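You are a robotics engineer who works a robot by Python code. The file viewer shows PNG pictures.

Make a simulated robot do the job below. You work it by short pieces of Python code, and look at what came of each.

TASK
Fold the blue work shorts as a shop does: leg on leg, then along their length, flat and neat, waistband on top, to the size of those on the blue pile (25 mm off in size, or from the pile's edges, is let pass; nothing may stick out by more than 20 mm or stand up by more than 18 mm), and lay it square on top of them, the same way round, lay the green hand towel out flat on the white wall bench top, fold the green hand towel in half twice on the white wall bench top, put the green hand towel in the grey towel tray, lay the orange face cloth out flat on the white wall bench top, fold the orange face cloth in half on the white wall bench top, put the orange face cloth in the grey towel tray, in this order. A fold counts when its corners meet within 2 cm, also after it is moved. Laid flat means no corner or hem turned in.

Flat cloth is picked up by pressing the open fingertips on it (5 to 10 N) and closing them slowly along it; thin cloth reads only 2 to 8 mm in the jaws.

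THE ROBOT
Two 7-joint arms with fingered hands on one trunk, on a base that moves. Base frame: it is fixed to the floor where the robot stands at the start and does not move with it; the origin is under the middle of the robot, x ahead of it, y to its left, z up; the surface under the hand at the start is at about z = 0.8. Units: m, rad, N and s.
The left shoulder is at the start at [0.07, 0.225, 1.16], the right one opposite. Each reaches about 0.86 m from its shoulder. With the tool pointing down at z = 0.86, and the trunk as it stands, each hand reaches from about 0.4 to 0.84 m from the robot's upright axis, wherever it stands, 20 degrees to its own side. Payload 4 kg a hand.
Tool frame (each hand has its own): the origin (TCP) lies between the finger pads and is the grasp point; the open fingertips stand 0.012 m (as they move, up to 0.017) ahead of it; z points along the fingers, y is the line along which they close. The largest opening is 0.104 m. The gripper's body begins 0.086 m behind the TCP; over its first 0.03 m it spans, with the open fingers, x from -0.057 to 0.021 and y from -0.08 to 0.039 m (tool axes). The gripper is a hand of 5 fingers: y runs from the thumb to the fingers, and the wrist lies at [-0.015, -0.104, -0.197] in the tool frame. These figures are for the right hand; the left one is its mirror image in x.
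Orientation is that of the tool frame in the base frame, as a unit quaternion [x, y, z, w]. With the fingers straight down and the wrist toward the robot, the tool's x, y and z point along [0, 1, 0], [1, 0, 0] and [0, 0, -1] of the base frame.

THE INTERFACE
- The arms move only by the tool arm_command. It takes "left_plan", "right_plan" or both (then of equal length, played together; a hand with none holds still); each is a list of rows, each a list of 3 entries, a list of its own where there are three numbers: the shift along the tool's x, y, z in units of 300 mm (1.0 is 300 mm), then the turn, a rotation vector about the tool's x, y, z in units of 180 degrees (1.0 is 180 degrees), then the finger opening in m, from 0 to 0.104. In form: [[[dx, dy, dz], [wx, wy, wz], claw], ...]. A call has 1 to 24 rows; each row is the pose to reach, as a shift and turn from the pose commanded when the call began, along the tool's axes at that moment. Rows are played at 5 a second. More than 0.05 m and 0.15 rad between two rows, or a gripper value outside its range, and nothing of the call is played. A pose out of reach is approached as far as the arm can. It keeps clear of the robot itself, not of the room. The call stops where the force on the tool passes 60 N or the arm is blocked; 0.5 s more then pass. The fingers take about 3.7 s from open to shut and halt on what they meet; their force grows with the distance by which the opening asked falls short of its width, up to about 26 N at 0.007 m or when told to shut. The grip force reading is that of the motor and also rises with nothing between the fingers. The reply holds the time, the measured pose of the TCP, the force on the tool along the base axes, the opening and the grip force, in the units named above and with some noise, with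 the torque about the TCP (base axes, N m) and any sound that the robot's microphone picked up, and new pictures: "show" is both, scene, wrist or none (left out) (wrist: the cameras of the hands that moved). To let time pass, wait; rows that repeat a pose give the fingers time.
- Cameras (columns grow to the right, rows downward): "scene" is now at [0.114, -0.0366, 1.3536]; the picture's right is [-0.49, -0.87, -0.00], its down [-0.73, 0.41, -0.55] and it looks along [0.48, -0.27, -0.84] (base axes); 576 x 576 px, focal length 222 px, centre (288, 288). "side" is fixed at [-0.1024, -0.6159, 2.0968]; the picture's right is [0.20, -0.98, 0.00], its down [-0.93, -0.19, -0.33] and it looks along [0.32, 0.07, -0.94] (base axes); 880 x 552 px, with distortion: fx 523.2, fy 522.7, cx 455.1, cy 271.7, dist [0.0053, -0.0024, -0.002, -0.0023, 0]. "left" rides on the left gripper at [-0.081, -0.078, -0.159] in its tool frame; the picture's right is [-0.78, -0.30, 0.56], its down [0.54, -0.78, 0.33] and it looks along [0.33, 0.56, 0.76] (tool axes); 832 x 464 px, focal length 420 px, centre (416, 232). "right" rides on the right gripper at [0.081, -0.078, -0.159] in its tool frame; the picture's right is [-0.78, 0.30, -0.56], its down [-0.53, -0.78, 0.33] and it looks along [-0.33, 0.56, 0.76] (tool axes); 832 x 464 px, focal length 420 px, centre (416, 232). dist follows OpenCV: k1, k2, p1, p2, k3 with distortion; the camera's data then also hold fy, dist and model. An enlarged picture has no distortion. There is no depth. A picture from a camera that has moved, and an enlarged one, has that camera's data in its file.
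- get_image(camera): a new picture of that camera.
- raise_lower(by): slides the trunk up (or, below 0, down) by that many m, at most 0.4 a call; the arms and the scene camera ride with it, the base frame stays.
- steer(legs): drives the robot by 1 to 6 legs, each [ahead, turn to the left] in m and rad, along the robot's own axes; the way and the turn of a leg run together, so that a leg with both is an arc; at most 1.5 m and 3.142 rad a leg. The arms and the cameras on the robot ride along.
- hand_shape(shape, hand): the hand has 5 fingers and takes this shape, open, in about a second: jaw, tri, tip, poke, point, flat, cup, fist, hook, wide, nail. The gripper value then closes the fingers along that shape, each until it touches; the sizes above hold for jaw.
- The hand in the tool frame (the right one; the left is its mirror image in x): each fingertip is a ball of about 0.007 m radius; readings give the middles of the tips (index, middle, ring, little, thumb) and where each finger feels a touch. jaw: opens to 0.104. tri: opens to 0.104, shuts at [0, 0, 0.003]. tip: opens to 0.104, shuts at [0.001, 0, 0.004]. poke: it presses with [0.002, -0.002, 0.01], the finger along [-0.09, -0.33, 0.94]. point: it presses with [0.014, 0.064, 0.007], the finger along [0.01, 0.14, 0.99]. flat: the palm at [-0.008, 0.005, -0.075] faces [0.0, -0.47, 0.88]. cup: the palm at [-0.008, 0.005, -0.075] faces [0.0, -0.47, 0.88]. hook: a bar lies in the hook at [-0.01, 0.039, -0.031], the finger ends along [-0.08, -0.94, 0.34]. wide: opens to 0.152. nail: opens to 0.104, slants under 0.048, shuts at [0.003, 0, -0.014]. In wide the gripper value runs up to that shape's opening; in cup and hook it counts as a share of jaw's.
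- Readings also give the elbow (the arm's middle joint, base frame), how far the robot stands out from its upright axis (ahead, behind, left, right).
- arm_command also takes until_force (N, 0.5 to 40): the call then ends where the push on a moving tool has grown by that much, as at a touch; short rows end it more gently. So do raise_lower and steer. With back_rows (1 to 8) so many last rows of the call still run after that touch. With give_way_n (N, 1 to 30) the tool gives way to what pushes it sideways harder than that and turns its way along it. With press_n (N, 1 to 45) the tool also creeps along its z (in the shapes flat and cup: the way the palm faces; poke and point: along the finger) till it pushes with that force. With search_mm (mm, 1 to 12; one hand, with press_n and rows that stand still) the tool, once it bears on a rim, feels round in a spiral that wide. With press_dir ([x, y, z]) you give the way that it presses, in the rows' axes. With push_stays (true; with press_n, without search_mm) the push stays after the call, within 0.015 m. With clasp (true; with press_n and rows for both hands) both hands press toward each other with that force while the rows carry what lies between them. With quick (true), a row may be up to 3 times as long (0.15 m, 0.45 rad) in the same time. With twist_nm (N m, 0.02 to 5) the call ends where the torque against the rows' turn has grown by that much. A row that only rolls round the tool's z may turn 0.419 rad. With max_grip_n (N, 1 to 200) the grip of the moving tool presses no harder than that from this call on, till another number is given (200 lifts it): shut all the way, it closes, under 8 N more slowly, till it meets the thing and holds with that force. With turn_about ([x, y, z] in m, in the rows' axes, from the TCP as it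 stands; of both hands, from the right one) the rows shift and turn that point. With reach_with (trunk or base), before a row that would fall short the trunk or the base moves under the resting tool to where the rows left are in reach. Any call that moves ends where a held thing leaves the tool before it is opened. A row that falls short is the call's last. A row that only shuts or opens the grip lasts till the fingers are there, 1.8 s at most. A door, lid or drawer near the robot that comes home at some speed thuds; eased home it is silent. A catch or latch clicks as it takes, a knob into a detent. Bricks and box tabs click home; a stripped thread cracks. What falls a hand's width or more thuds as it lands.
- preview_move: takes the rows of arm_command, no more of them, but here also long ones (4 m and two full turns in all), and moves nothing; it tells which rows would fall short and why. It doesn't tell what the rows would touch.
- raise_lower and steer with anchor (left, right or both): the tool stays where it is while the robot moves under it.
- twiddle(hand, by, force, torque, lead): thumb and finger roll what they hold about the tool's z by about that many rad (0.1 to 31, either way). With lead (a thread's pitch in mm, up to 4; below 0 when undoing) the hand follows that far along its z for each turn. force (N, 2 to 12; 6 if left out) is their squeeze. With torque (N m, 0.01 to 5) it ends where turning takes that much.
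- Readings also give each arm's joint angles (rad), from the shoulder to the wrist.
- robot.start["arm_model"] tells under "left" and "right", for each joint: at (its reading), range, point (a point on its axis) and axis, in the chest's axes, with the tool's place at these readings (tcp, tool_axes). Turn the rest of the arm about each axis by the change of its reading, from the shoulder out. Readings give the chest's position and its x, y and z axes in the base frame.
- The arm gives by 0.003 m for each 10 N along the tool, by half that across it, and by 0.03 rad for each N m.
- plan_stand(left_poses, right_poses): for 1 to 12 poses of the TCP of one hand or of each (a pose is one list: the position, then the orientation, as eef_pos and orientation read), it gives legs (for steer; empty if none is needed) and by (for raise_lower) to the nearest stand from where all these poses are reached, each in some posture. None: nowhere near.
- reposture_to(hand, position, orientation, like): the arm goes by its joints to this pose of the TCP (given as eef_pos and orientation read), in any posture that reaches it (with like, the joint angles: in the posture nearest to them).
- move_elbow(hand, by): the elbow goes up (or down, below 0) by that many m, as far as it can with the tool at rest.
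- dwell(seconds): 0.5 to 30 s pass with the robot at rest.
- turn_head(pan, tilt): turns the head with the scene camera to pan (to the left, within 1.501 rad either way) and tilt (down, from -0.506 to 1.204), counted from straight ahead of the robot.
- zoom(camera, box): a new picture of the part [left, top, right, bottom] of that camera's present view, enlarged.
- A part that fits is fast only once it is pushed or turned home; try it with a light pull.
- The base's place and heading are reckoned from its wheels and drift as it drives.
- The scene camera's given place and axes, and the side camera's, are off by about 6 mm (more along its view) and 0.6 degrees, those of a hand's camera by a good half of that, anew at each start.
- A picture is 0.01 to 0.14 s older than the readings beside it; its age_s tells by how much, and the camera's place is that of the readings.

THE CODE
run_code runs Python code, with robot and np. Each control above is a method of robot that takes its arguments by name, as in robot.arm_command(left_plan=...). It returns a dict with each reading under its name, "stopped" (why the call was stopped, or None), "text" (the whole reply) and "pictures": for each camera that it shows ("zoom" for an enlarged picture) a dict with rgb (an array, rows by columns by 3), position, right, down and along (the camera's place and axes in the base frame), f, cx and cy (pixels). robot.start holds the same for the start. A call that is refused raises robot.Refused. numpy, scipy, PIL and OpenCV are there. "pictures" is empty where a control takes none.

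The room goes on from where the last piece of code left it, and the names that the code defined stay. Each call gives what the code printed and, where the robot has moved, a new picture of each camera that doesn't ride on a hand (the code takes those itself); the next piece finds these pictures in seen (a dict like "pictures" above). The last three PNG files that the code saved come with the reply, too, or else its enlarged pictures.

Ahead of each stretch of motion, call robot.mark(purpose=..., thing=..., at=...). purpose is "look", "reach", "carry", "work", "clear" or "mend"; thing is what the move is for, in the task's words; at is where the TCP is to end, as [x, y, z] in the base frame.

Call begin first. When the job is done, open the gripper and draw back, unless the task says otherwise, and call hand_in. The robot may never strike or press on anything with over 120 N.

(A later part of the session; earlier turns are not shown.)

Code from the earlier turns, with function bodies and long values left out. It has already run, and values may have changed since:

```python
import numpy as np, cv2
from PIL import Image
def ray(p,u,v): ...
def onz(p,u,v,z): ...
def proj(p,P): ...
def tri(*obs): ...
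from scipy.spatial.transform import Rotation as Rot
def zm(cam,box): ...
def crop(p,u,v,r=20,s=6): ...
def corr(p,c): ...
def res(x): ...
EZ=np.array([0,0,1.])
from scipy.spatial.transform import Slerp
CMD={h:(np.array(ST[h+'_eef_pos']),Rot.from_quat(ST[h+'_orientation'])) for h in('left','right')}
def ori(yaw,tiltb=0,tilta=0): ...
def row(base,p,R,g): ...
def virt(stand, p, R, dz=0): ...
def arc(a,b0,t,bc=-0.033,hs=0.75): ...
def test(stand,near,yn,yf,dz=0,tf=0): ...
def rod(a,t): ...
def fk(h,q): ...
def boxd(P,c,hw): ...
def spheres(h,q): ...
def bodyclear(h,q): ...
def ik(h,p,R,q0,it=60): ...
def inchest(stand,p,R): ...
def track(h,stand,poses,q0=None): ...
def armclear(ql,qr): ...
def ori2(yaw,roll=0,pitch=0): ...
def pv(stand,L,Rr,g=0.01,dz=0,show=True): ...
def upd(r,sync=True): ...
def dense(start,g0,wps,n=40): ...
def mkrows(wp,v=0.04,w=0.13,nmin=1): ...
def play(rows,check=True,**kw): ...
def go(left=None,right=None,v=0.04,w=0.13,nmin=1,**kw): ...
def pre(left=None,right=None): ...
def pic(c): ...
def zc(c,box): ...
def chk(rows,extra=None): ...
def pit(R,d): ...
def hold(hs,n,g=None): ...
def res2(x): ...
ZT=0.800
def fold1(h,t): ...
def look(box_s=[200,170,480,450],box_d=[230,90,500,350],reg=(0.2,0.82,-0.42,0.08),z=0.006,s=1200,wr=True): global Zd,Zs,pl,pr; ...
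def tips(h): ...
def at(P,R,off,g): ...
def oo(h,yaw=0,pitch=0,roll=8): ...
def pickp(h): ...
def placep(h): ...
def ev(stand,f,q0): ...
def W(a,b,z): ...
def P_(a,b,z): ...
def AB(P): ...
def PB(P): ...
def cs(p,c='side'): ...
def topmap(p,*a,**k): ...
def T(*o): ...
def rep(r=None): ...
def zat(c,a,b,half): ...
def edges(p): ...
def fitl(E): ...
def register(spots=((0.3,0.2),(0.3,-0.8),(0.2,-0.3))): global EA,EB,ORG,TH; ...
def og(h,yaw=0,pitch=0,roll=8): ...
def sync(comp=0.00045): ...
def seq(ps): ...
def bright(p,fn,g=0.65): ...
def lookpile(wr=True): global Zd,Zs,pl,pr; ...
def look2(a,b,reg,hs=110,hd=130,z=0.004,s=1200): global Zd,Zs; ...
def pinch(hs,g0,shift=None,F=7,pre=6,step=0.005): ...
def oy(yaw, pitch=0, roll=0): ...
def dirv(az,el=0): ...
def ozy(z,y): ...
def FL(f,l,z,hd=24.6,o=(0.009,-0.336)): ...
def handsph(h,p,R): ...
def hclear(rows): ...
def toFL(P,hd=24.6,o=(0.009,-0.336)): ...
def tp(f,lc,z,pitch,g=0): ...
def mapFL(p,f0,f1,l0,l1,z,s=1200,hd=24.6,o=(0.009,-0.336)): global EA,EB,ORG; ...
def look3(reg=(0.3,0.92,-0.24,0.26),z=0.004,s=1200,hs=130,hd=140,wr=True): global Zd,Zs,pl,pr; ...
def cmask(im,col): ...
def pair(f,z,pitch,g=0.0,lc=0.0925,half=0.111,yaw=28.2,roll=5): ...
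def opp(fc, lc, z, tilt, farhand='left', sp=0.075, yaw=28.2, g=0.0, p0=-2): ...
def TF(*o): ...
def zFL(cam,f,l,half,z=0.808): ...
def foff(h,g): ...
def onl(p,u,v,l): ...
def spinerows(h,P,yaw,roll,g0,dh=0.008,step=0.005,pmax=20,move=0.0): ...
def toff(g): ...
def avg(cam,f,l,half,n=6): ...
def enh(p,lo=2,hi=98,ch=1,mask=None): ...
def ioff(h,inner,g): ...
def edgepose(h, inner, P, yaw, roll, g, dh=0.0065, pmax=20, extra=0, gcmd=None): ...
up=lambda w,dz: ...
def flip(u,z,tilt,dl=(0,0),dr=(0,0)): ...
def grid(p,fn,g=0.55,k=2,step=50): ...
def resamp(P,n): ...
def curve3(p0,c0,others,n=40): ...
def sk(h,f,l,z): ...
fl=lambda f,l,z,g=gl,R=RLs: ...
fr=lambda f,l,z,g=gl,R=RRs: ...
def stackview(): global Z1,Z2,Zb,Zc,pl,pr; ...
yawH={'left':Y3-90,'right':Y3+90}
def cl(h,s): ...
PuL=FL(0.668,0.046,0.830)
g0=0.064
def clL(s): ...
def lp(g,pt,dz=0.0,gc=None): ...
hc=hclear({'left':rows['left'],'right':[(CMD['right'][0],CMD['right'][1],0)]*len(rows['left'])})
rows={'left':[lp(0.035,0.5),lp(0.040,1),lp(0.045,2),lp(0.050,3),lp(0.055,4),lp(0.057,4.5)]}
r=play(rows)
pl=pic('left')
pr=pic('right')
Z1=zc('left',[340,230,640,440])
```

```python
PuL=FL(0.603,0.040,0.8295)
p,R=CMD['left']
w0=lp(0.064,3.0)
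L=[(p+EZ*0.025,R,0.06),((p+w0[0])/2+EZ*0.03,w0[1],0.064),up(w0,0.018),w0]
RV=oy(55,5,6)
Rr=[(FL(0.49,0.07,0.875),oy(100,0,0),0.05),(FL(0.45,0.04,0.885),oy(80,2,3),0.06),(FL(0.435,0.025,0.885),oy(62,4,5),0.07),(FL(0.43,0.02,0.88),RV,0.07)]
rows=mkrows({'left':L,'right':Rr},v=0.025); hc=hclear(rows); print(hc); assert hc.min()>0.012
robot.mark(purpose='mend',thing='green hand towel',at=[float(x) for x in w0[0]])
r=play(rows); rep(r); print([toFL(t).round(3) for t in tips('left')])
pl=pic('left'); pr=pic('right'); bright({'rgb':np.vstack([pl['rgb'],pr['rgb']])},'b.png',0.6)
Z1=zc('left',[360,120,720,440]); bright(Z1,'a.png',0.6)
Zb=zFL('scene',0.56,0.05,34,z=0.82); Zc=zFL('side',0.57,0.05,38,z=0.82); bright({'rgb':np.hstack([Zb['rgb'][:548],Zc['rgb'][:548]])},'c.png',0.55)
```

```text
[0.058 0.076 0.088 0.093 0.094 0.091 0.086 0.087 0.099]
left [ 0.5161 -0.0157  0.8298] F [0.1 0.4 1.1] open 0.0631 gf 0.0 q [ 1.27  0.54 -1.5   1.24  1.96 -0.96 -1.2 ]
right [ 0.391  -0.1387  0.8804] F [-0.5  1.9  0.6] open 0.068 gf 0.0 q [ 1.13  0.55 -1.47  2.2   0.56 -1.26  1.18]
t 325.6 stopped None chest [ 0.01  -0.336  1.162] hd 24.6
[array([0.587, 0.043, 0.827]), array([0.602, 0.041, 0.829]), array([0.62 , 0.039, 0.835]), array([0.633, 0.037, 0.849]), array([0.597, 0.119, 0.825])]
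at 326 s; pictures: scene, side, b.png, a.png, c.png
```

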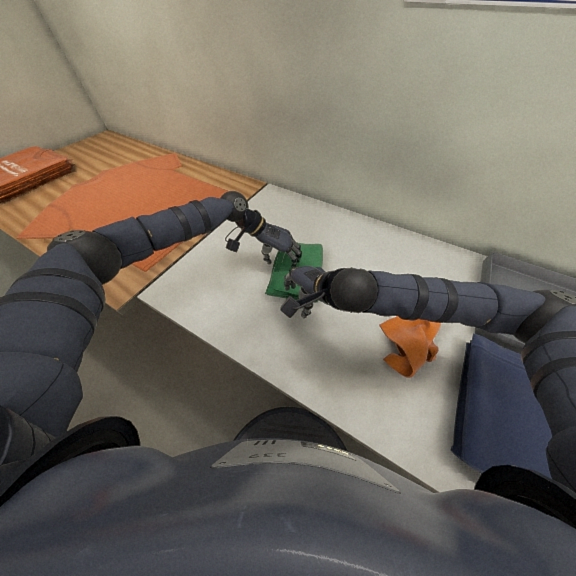

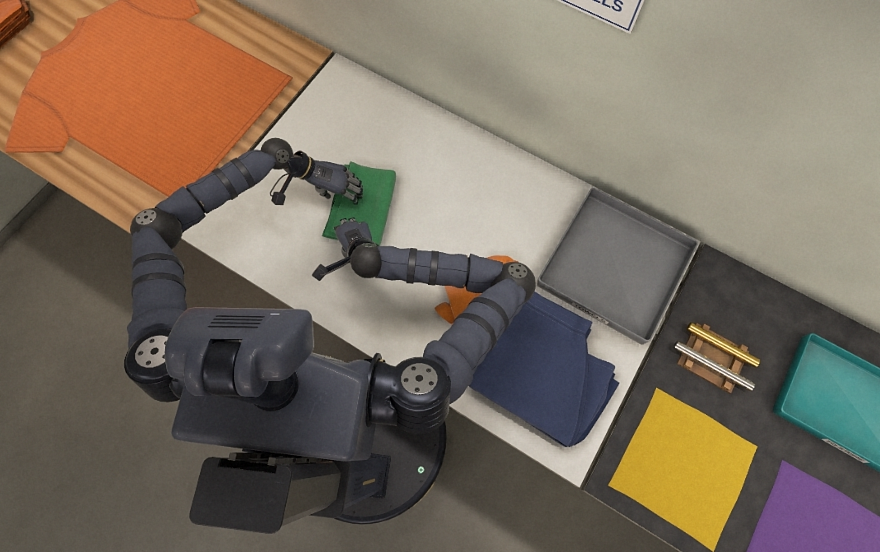

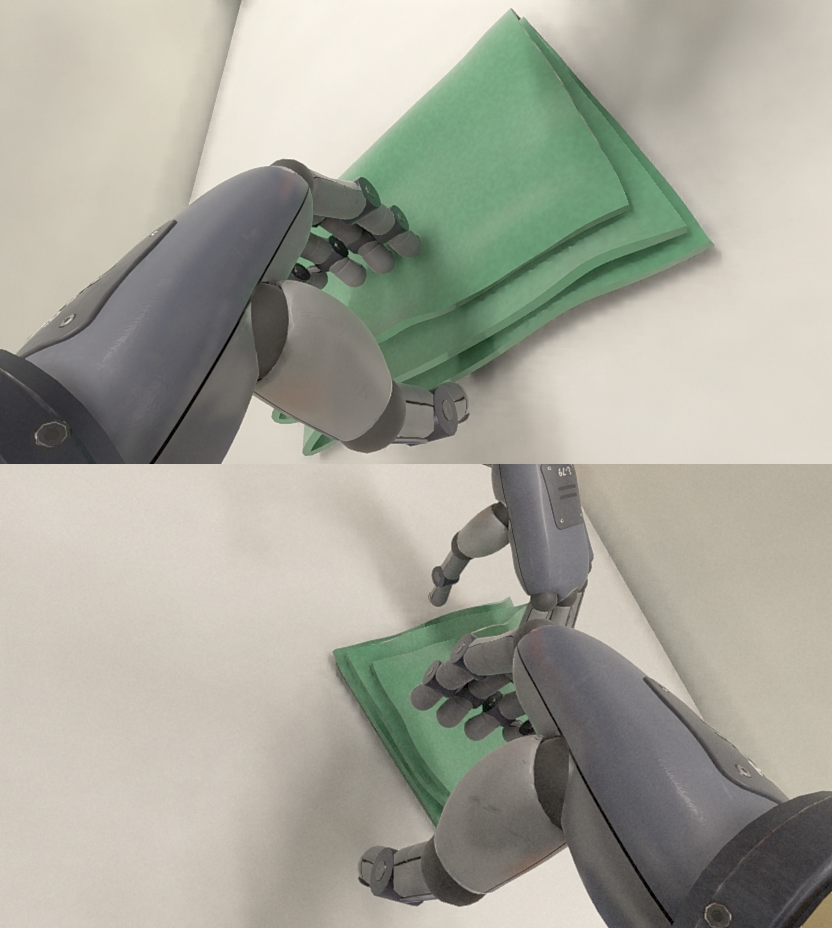

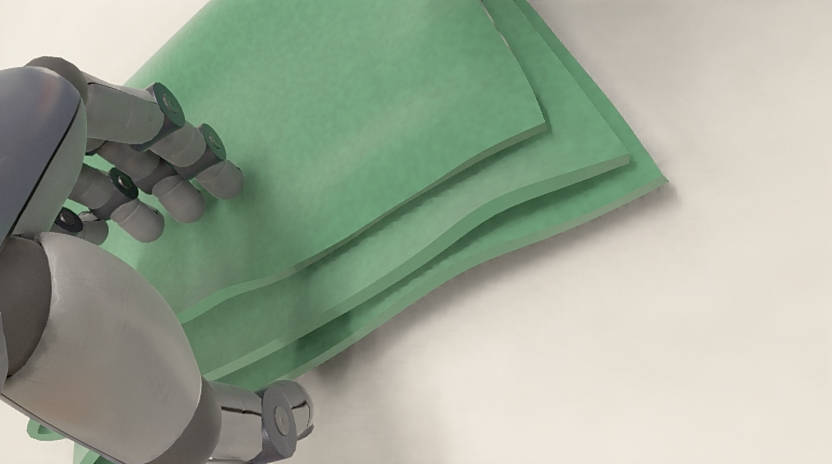

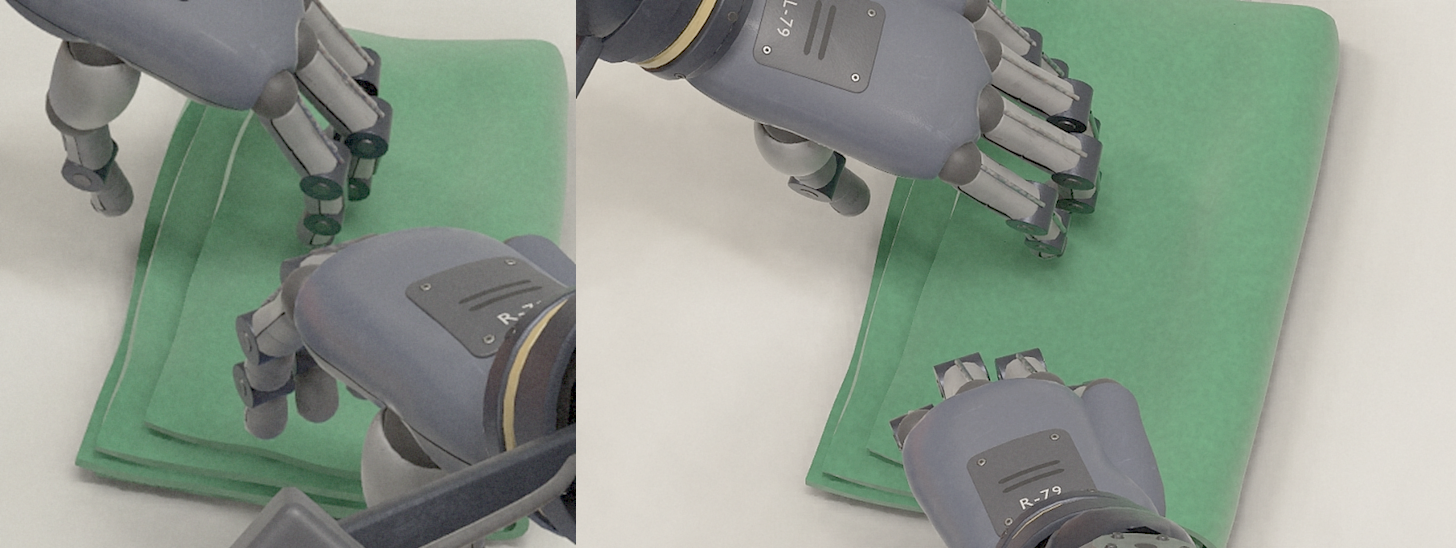

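```python
def edge3(p0,pts,p1,poly):
    O=resamp(poly,400); zs=np.arange(0.795,0.87,0.0005)
    for u,v in pts:
        o,d=ray(p0,u,v); X=o+d*((zs-o[2])/d[2])[:,None]; e=np.linalg.norm(proj(p1,X)[:,None]-O[None],axis=-1).min(1); i=e.argmin(); print(toFL(X[i]).round(4),e[i].round(1),end=' | ')
    print()
print('Ain');edge3(Z1,[(300,370),(360,335),(460,268),(600,213)],Zb,[(185,110),(160,175),(140,240),(125,325),(100,405),(78,462)])
print('Bin');edge3(Z1,[(240,360),(300,332),(400,275),(490,208),(580,175)],Zb,[(203,112),(180,175),(158,240),(135,325),(115,400),(98,452)])
print('Bout');edge3(Z1,[(230,293),(290,270),(400,205),(480,155)],Zb,[(248,112),(228,175),(200,240),(178,320),(160,385),(147,423)])
for nm,o in (('Ain',((Zb,77,464),(Z1,666,181),(pr,334,186))),('Bin',((Zb,97,452),(Z1,629,160),(pr,351,192))),('Bout',((Zb,147,424),(Z1,545,125),(pr,373,200)))):
    print(nm,end=' '); TF(*o)
```

```text
Ain
[0.5975 0.1083 0.8105] 0.1 | [0.5744 0.1092 0.81  ] 0.4 | [0.5389 0.1089 0.81  ] 0.3 | [0.503  0.1147 0.8045] 0.3 | 
Bin
[0.6131 0.0972 0.817 ] 0.1 | [0.5894 0.1006 0.816 ] 0.4 | [0.553  0.1033 0.8155] 0.2 | [0.5218 0.1042 0.8205] 0.4 | [0.5007 0.1073 0.8135] 0.5 | 
Bout
[0.6038 0.0791 0.8235] 0.5 | [0.5811 0.0845 0.8215] 0.4 | [0.5414 0.0881 0.82  ] 0.3 | [0.5159 0.0903 0.82  ] 0.3 | 
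Ain [0.4871 0.1173 0.8063] [0.0021 0.0003 0.0019]
Bin [0.4908 0.1089 0.8106] [0.0032 0.001  0.0042]
Bout [0.4988 0.093  0.8176] [0.0021 0.0003 0.0018]
at 326 s; pictures: none, as the robot has not moved
```

```python
PuL=FL(0.603,0.040,0.8285)
def lp2(g,dh,gc=None): return lp(g,min(20,np.degrees(np.arcsin(dh/(0.015+g)))),0,gc)
rows={'left':[lp2(g,0.005) for g in np.linspace(0.060,0.022,9)]}
r=play(rows); rep(r); print([toFL(t).round(4) for t in tips('left')])
pl=pic('left'); pr=pic('right'); bright({'rgb':np.vstack([pl['rgb'],pr['rgb']])},'b.png',0.6)
Z1=zc('left',[360,170,680,420]); bright(Z1,'a.png',0.6)
Zb=zFL('scene',0.58,0.07,22,z=0.82); Zc=zFL('side',0.58,0.07,22,z=0.82); bright({'rgb':np.hstack([Zb['rgb'][:548],Zc['rgb'][:548]])},'c.png',0.55)
```

```text
left [ 0.5231 -0.0355  0.8286] F [-0.2  1.2  0.7] open 0.019 gf 5.3 q [ 1.23  0.52 -1.46  1.22  1.99 -0.94 -1.24]
right [ 0.3907 -0.1385  0.8803] F [-0.6  2.   0.6] open 0.068 gf 0.2 q [ 1.13  0.55 -1.47  2.2   0.57 -1.25  1.18]
t 327.9 stopped None chest [ 0.009 -0.336  1.162] hd 24.6
[array([0.5866, 0.0455, 0.8267]), array([0.6022, 0.0399, 0.8295]), array([0.6199, 0.0425, 0.8326]), array([0.6333, 0.0424, 0.8465]), array([0.5919, 0.0645, 0.8282])]
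at 329 s; pictures: scene, side, b.png, a.png, c.png
```

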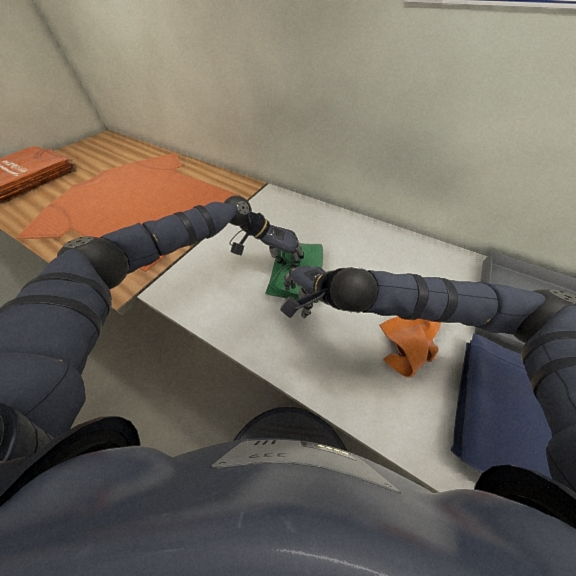

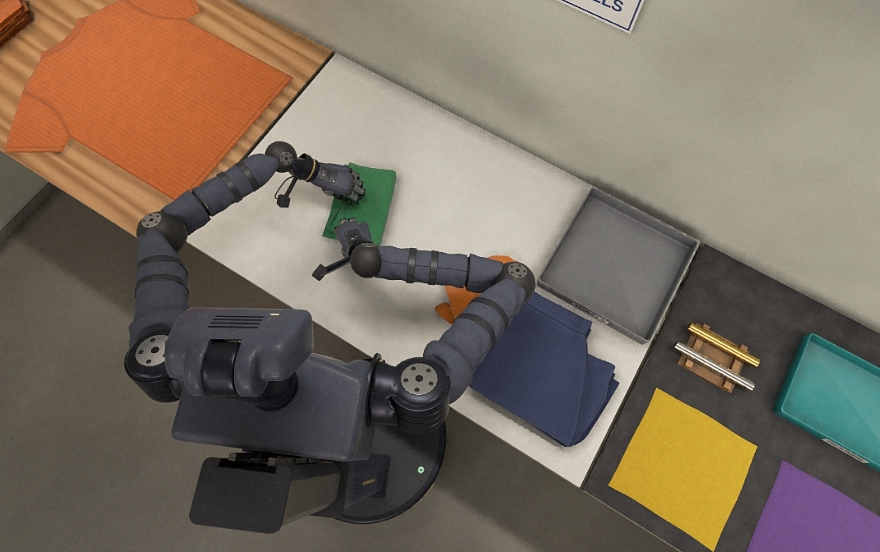

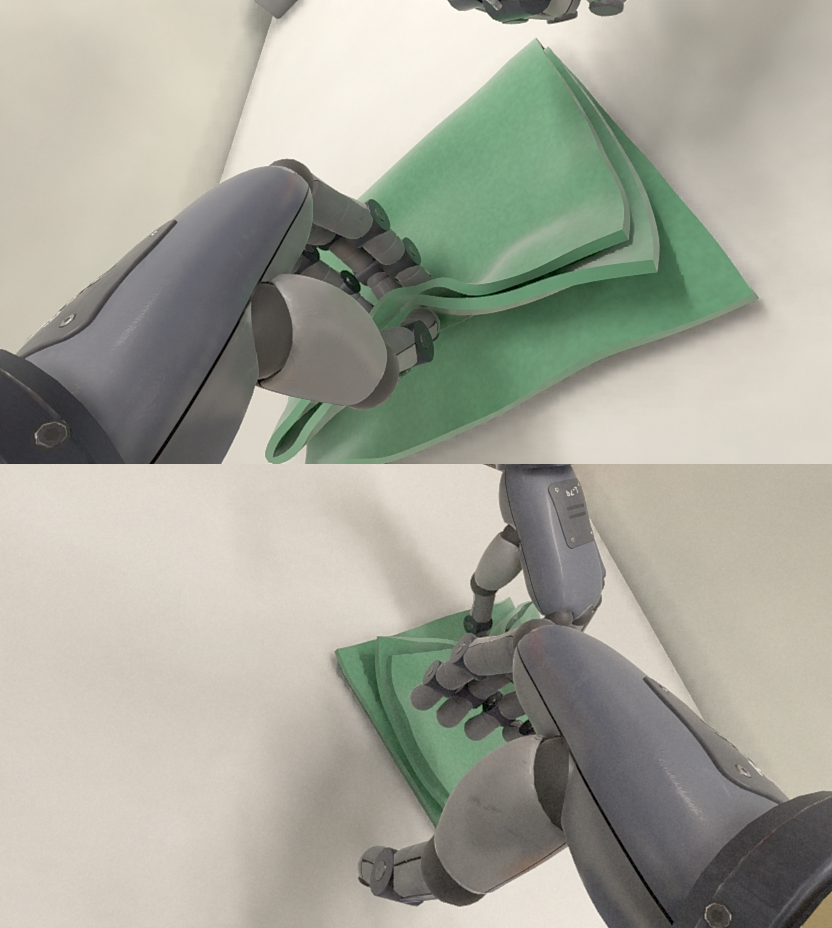

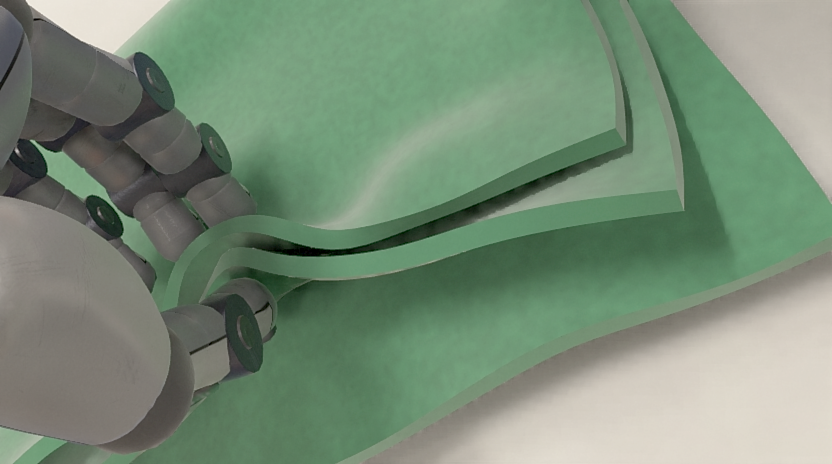

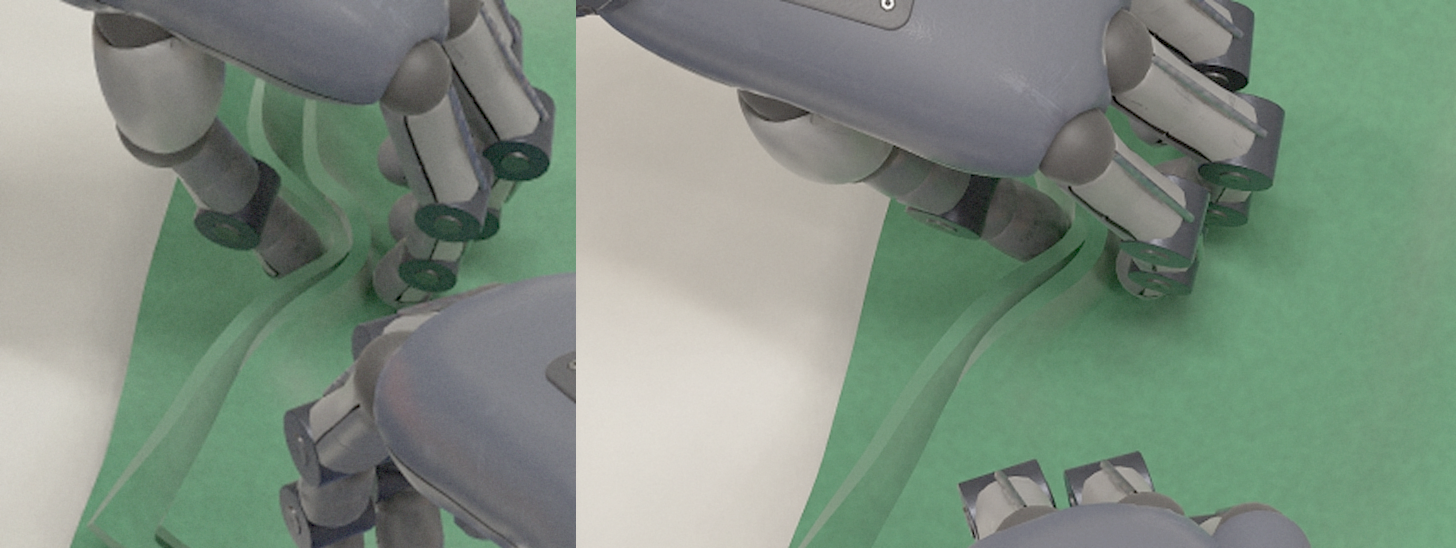

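```python
def ref():
    Zs=zFL('scene',0.58,0.03,44,z=0.82); Zd=zFL('side',0.59,0.03,46,z=0.82)
    return np.hstack([mapFL(p,0.44,0.74,-0.09,0.16,ZT+0.015,2400) for p in (Zd,Zs)])
M0=ref()
rows={'left':[lp(0.017,10,0,g) for g in (0.014,0.009,0.004,0,0)]}
r=play(rows); print(r['left_opening'],r['left_gripper_force'])
Yq=18.5
def lq(du,dz,pt,df=0,dy=0): 
    p,R,_=at(PuL+dirv(Yq+90)*du+dirv(Yq)*df+EZ*dz,oy(yawH['left']+dy,pt,6),foff('left',0.012),0); return (p,R,0)
r=go([lq(-0.004,0.025,12),lq(-0.008,0.052,14),lq(0.008,0.048,20),lq(0.026,0.025,26,-0.002)],v=0.012); rep(r)
M1=ref(); Image.fromarray(np.vstack([M0,M1])).save('c.png')
pl=pic('left'); pr=pic('right'); bright({'rgb':np.vstack([pl['rgb'],pr['rgb']])},'b.png',0.6)
```

```text
0.0087 26.6
left [ 0.5147 -0.0165  0.8502] F [ 0.9  1.8 -0.5] open 0.0072 gf 25.7 q [ 1.08  0.6  -1.25  1.15  2.29 -1.02 -1.55]
right [ 0.3907 -0.1386  0.8803] F [-0.2  1.4  0. ] open 0.0684 gf 0.1 q [ 1.13  0.55 -1.47  2.2   0.56 -1.25  1.18]
t 333.0 stopped None chest [ 0.009 -0.336  1.163] hd 24.6
at 333 s; pictures: scene, side, c.png, b.png
```

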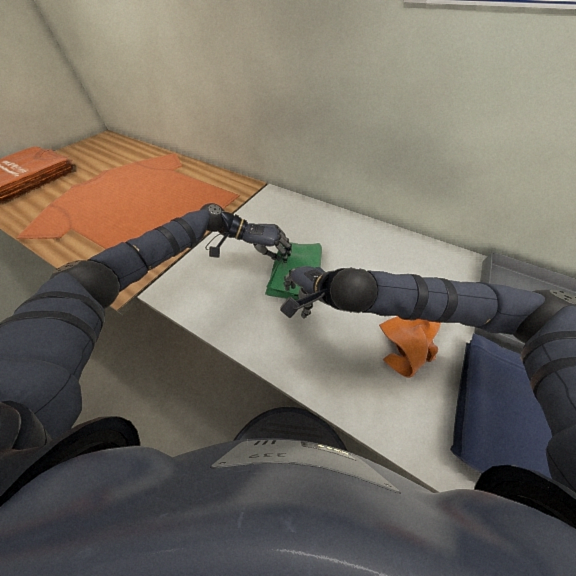

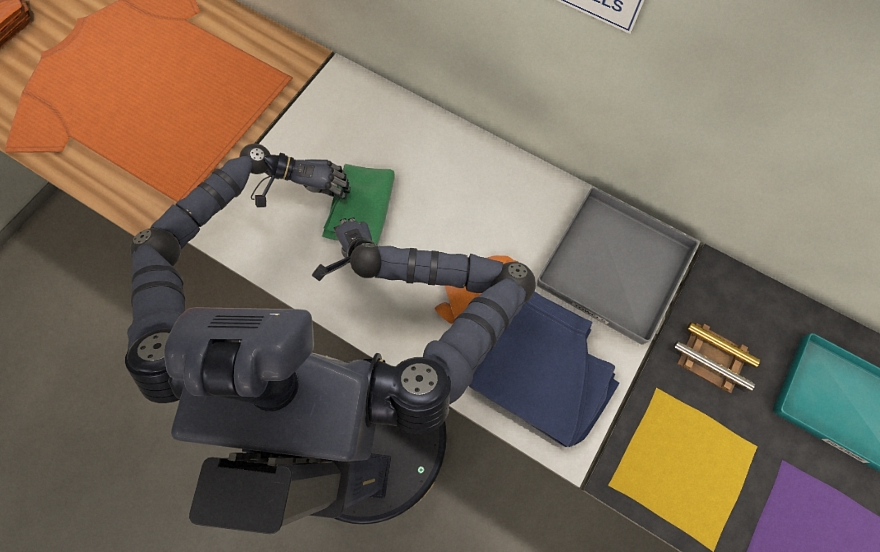

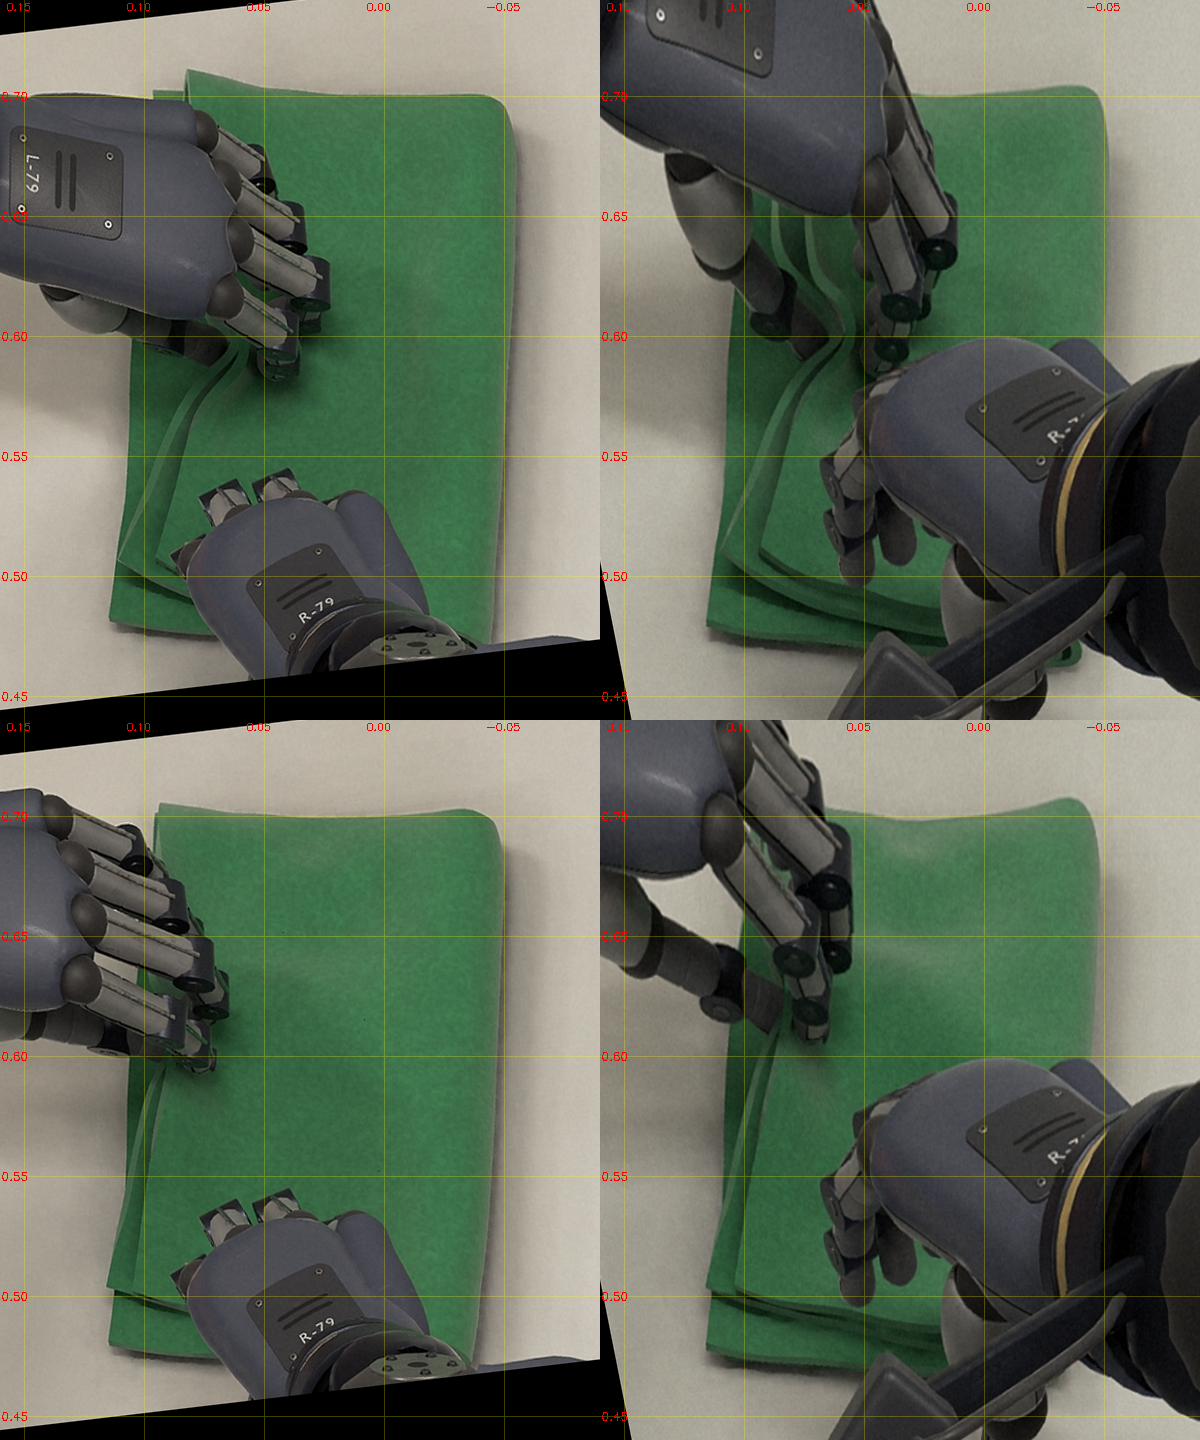

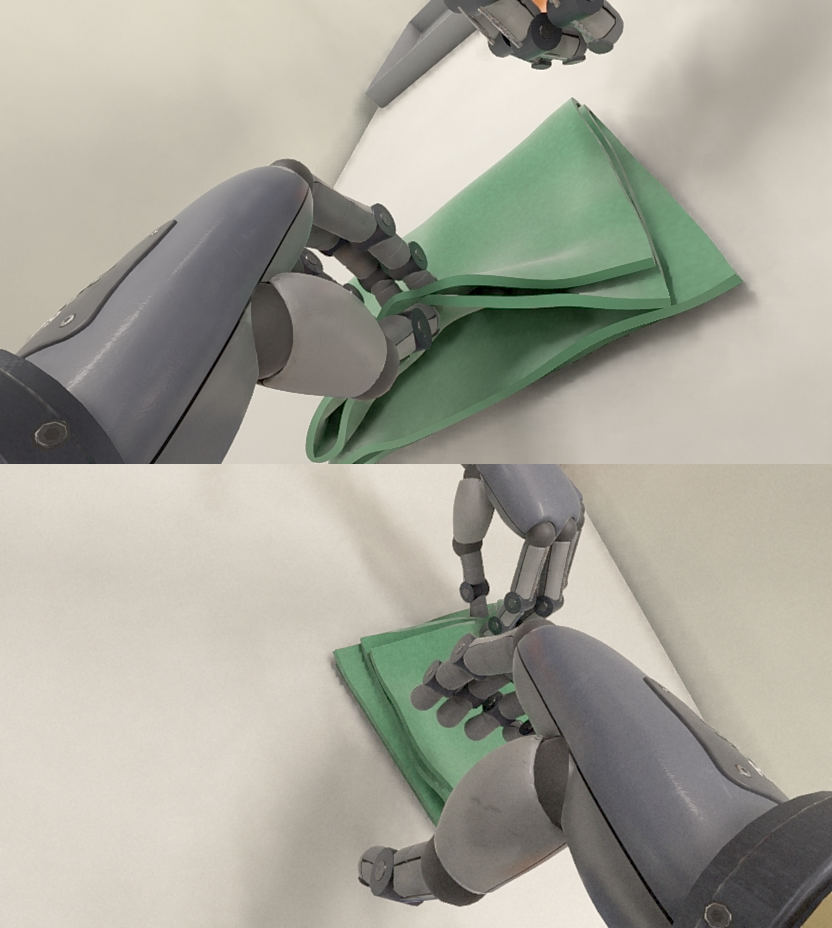

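```python
r=go([lq(0.027,0.008,28,-0.003)],v=0.008); rep(r)
def corners_view(f=0.49,l=0.105,bl=(600,200,790,340),br=(310,150,420,225)):
    global ZL,ZR,ZS,pl,pr
    pl=pic('left'); pr=pic('right'); ZL=zc('left',list(bl)); ZR=zc('right',list(br)); ZS=zFL('scene',f,l,10,z=0.815)
    bright({'rgb':np.hstack([ZL['rgb'],ZS['rgb'][:464]])},'a.png',0.55); bright(ZR,'b.png',0.55)
corners_view(bl=(600,150,800,330))
Image.fromarray(ref()).save('c.png')
```

```text
left [ 0.5135 -0.0158  0.8324] F [0.5 1.8 1. ] open 0.0072 gf 26.5 q [ 1.03  0.58 -1.22  1.1   2.31 -1.04 -1.61]
right [ 0.3909 -0.1385  0.8803] F [-0.1  1.4  0. ] open 0.0684 gf 0.0 q [ 1.13  0.55 -1.47  2.2   0.56 -1.25  1.18]
t 333.9 stopped None chest [ 0.01  -0.336  1.162] hd 24.6
at 334 s; pictures: scene, side, a.png, b.png, c.png
```

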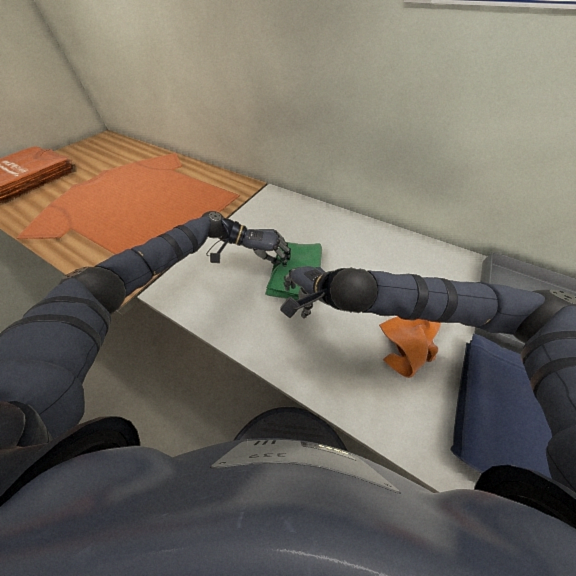

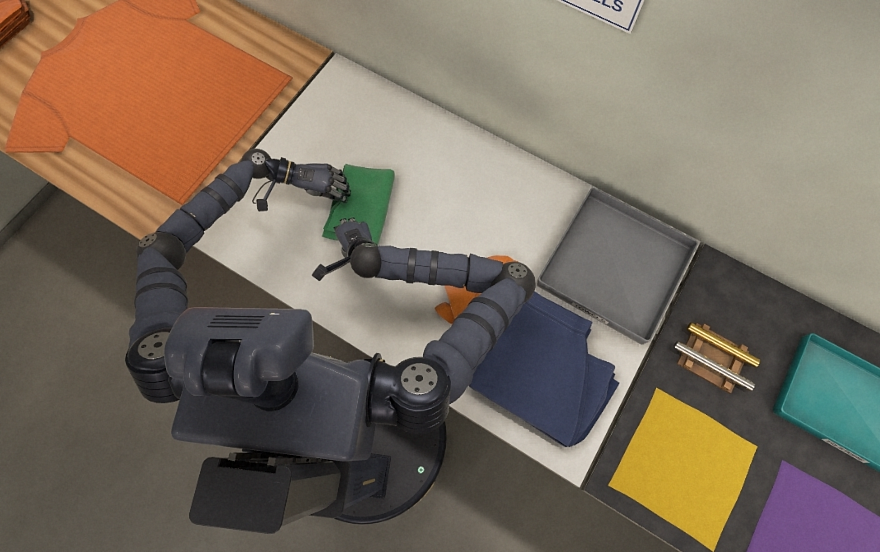

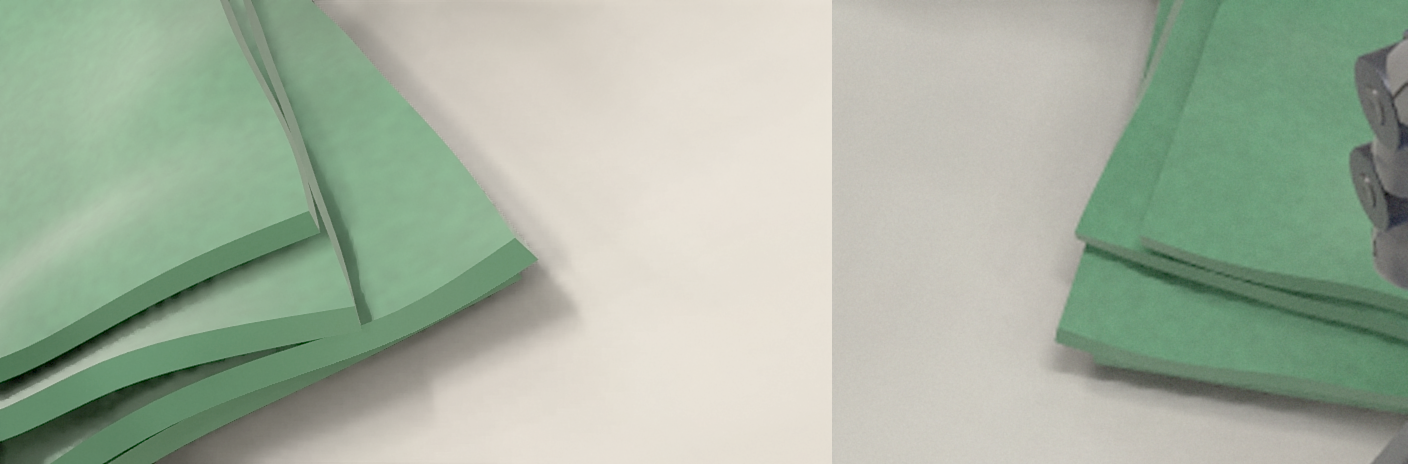

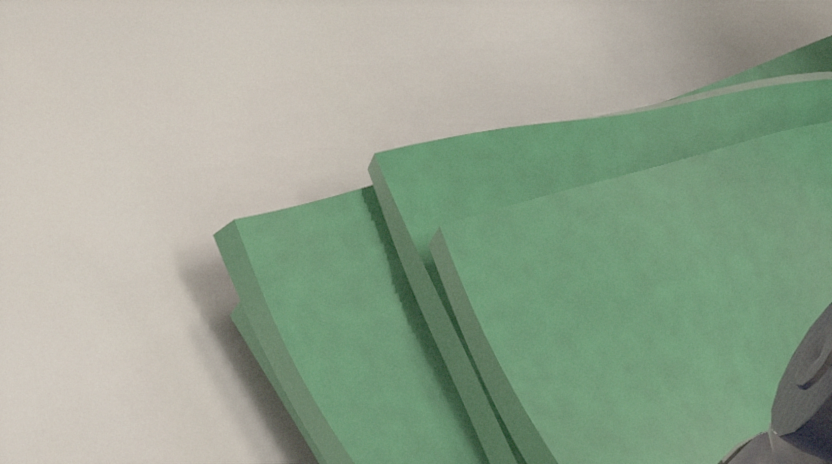

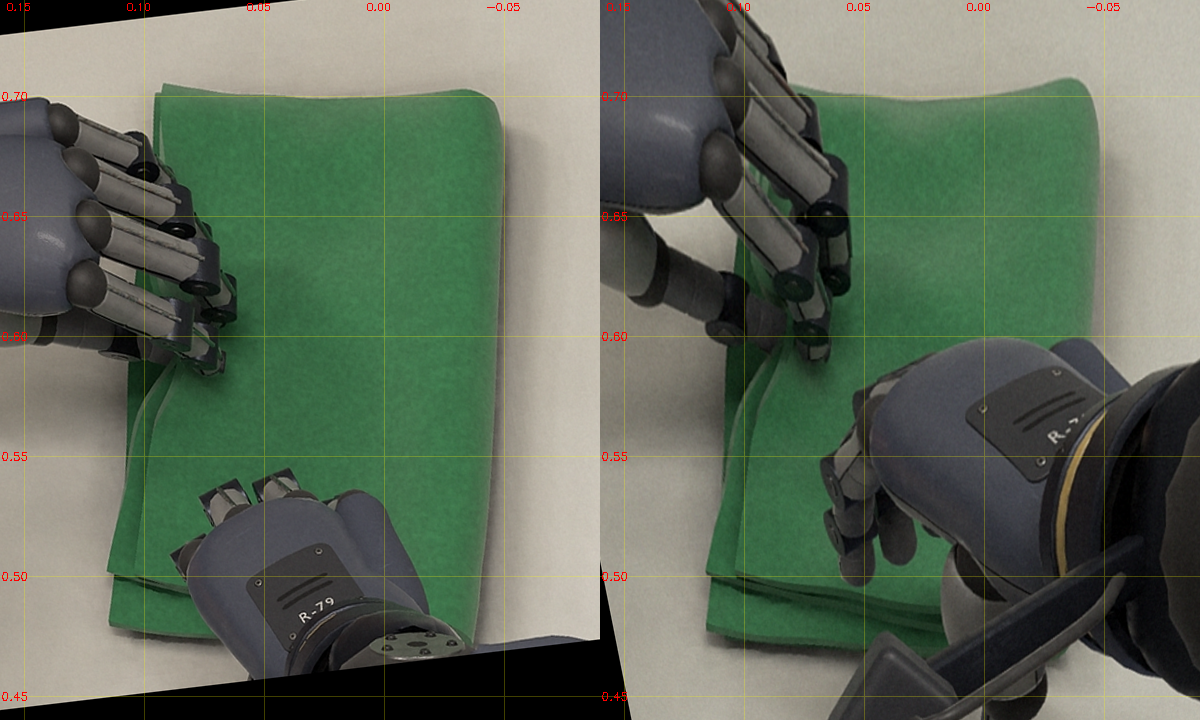

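```python
def stack(o):
    R={}
    for nm,(s,l,r_) in o.items():
        obs=[(p,*x) for p,x in ((ZS,s),(ZL,l),(ZR,r_)) if x is not None]
        print(nm,end=' '); R[nm]=TF(*obs)
    ks=list(R); print({a+'-'+b:round(float(np.linalg.norm((R[a]-R[b])[:2]))*1000,1) for i,a in enumerate(ks) for b in ks[i+1:]}); return R
S0=stack({'Ain':((1058-832,335),(526,249),(226,227)),'Bin':((1077-832,235),(357,315),(372,162)),'Bout':((1141-832,241),(314,222),(435,237)),'Aout':((1093-832,358),None,(234,312))})
r=go([lq(0.024,0.03,27,-0.006,-2),lq(0.024,0.032,27,-0.016,-3),lq(0.028,0.009,28,-0.017,-3)],v=0.01); rep(r)
corners_view(bl=(560,150,760,330))
Image.fromarray(ref()).save('c.png')
```

```text
Ain [0.4852 0.1162 0.8087] [0.002  0.0007 0.0013]
Bin [0.5048 0.1153 0.813 ] [0.0019 0.0009 0.001 ]
Bout [0.5015 0.1023 0.818 ] [0.0021 0.001  0.0011]
Aout [0.4873 0.1109 0.7975] [0.0015 0.0015]
{'Ain-Bin': 19.7, 'Ain-Bout': 21.4, 'Ain-Aout': 5.7, 'Bin-Bout': 13.4, 'Bin-Aout': 18.1, 'Bout-Aout': 16.6}
left [ 0.5    -0.0194  0.8333] F [ 1.3  2.1 -0.1] open 0.0072 gf 25.7 q [ 1.03  0.59 -1.23  1.12  2.33 -1.08 -1.64]
right [ 0.3908 -0.1385  0.8803] F [-0.2  1.4  0. ] open 0.0684 gf 0.1 q [ 1.13  0.55 -1.47  2.2   0.56 -1.25  1.18]
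t 335.5 stopped None chest [ 0.01  -0.336  1.163] hd 24.6
at 336 s; pictures: scene, side, a.png, b.png, c.png
```

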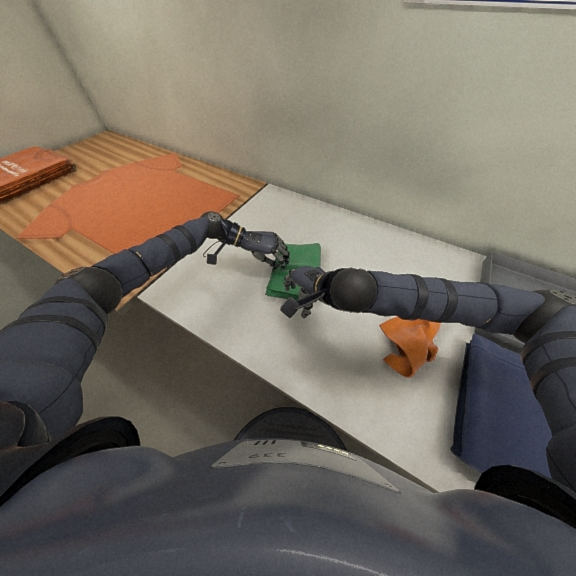

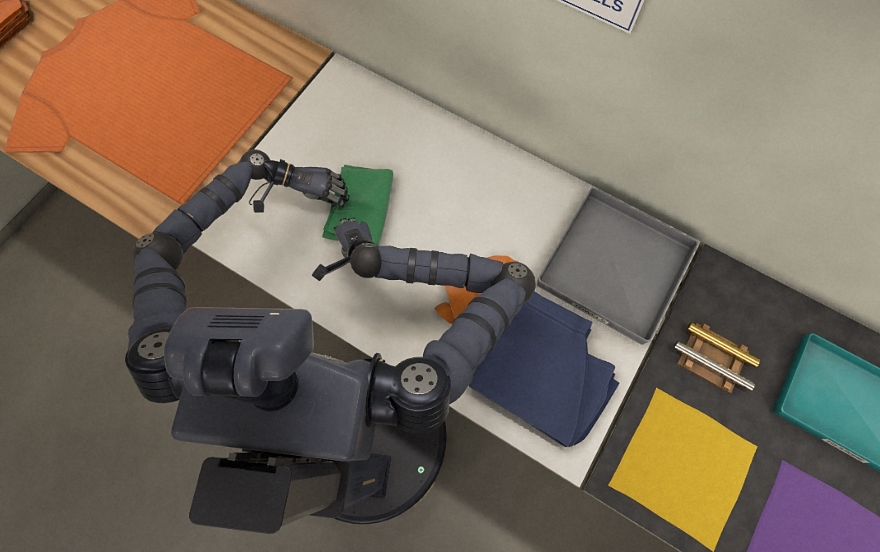

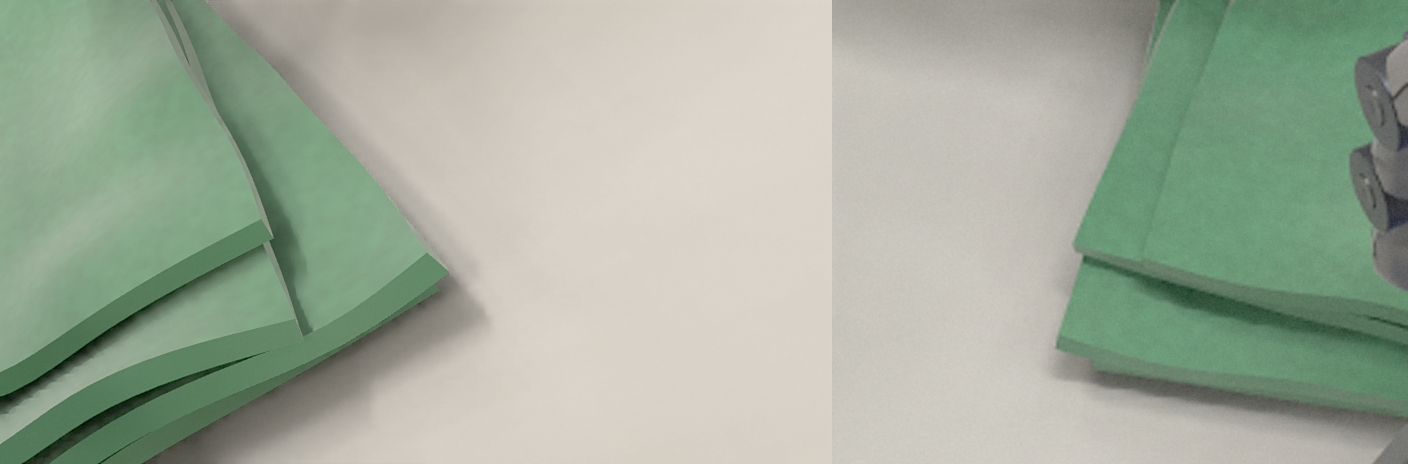

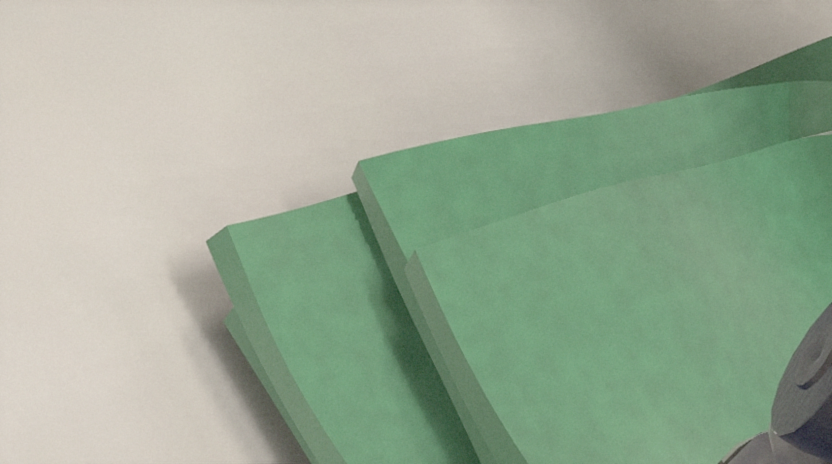

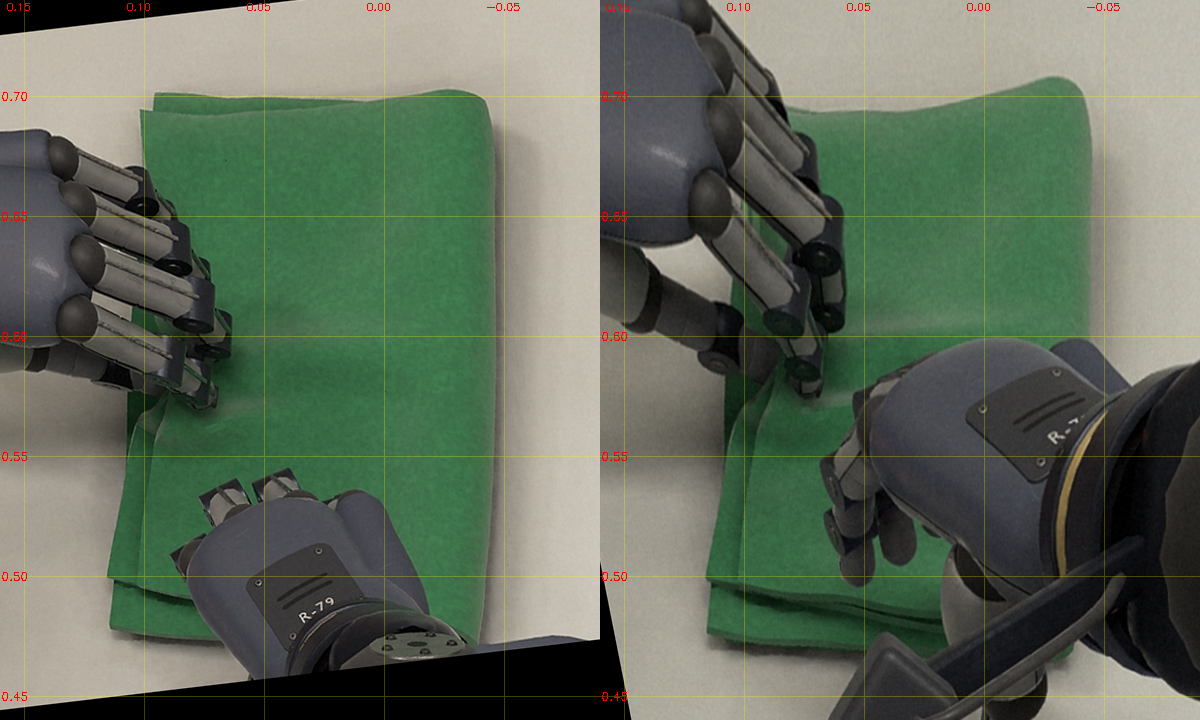

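```python
p,R=CMD['left']; Pt=p+R.apply(toff(0.007)); print(toFL(Pt).round(4))
Ro=oy(yawH['left']-3,30,0)
def tp(f,l,z,g,R=Ro): return at(FL(f,l,z),R,toff(g),g)
f0,l0,z0=toFL(Pt)
rows={'left':[tp(f0,l0+0.001*k,z0+0.0005*k,0.007+0.0055*k,Slerp([0,1],Rot.concatenate([R,Ro]))(k/5)) for k in range(1,6)]}
g=0.0345
for f,l in ((0.57,0.094),(0.555,0.096),(0.54,0.098),(0.525,0.100),(0.51,0.102),(0.495,0.105),(0.48,0.11),(0.465,0.118)): rows['left'].append(tp(f,l,z0+0.003,g))
hc=hclear({'left':rows['left'],'right':[(CMD['right'][0],CMD['right'][1],0)]*len(rows['left'])}); print(hc)
```

```text
[0.5808 0.0924 0.8259]
[0.095 0.095 0.094 0.094 0.094 0.083 0.071 0.06  0.05  0.041 0.034 0.031
 0.032]
at 336 s; pictures: none, as the robot has not moved
```

```python
robot.mark(purpose='clear',thing='green hand towel',at=[float(x) for x in rows['left'][-1][0]])
rows['left'].append(tp(0.465,0.135,z0+0.012,g))
r=play(rows); rep(r)
pl=pic('left'); pr=pic('right'); bright({'rgb':np.vstack([pl['rgb'],pr['rgb']])},'b.png',0.6)
Image.fromarray(ref()).save('c.png')
```

```text
left [ 0.3811 -0.0398  0.8528] F [-0.2  1.2 -0.4] open 0.0334 gf 0.1 q [ 0.92  0.91 -1.24  1.61  2.37 -0.99 -1.52]
right [ 0.3909 -0.1384  0.8803] F [-0.5  0.9  0.2] open 0.0684 gf 0.1 q [ 1.13  0.55 -1.47  2.2   0.56 -1.25  1.18]
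t 338.8 stopped None chest [ 0.009 -0.335  1.162] hd 24.6
at 339 s; pictures: scene, side, b.png, c.png
```

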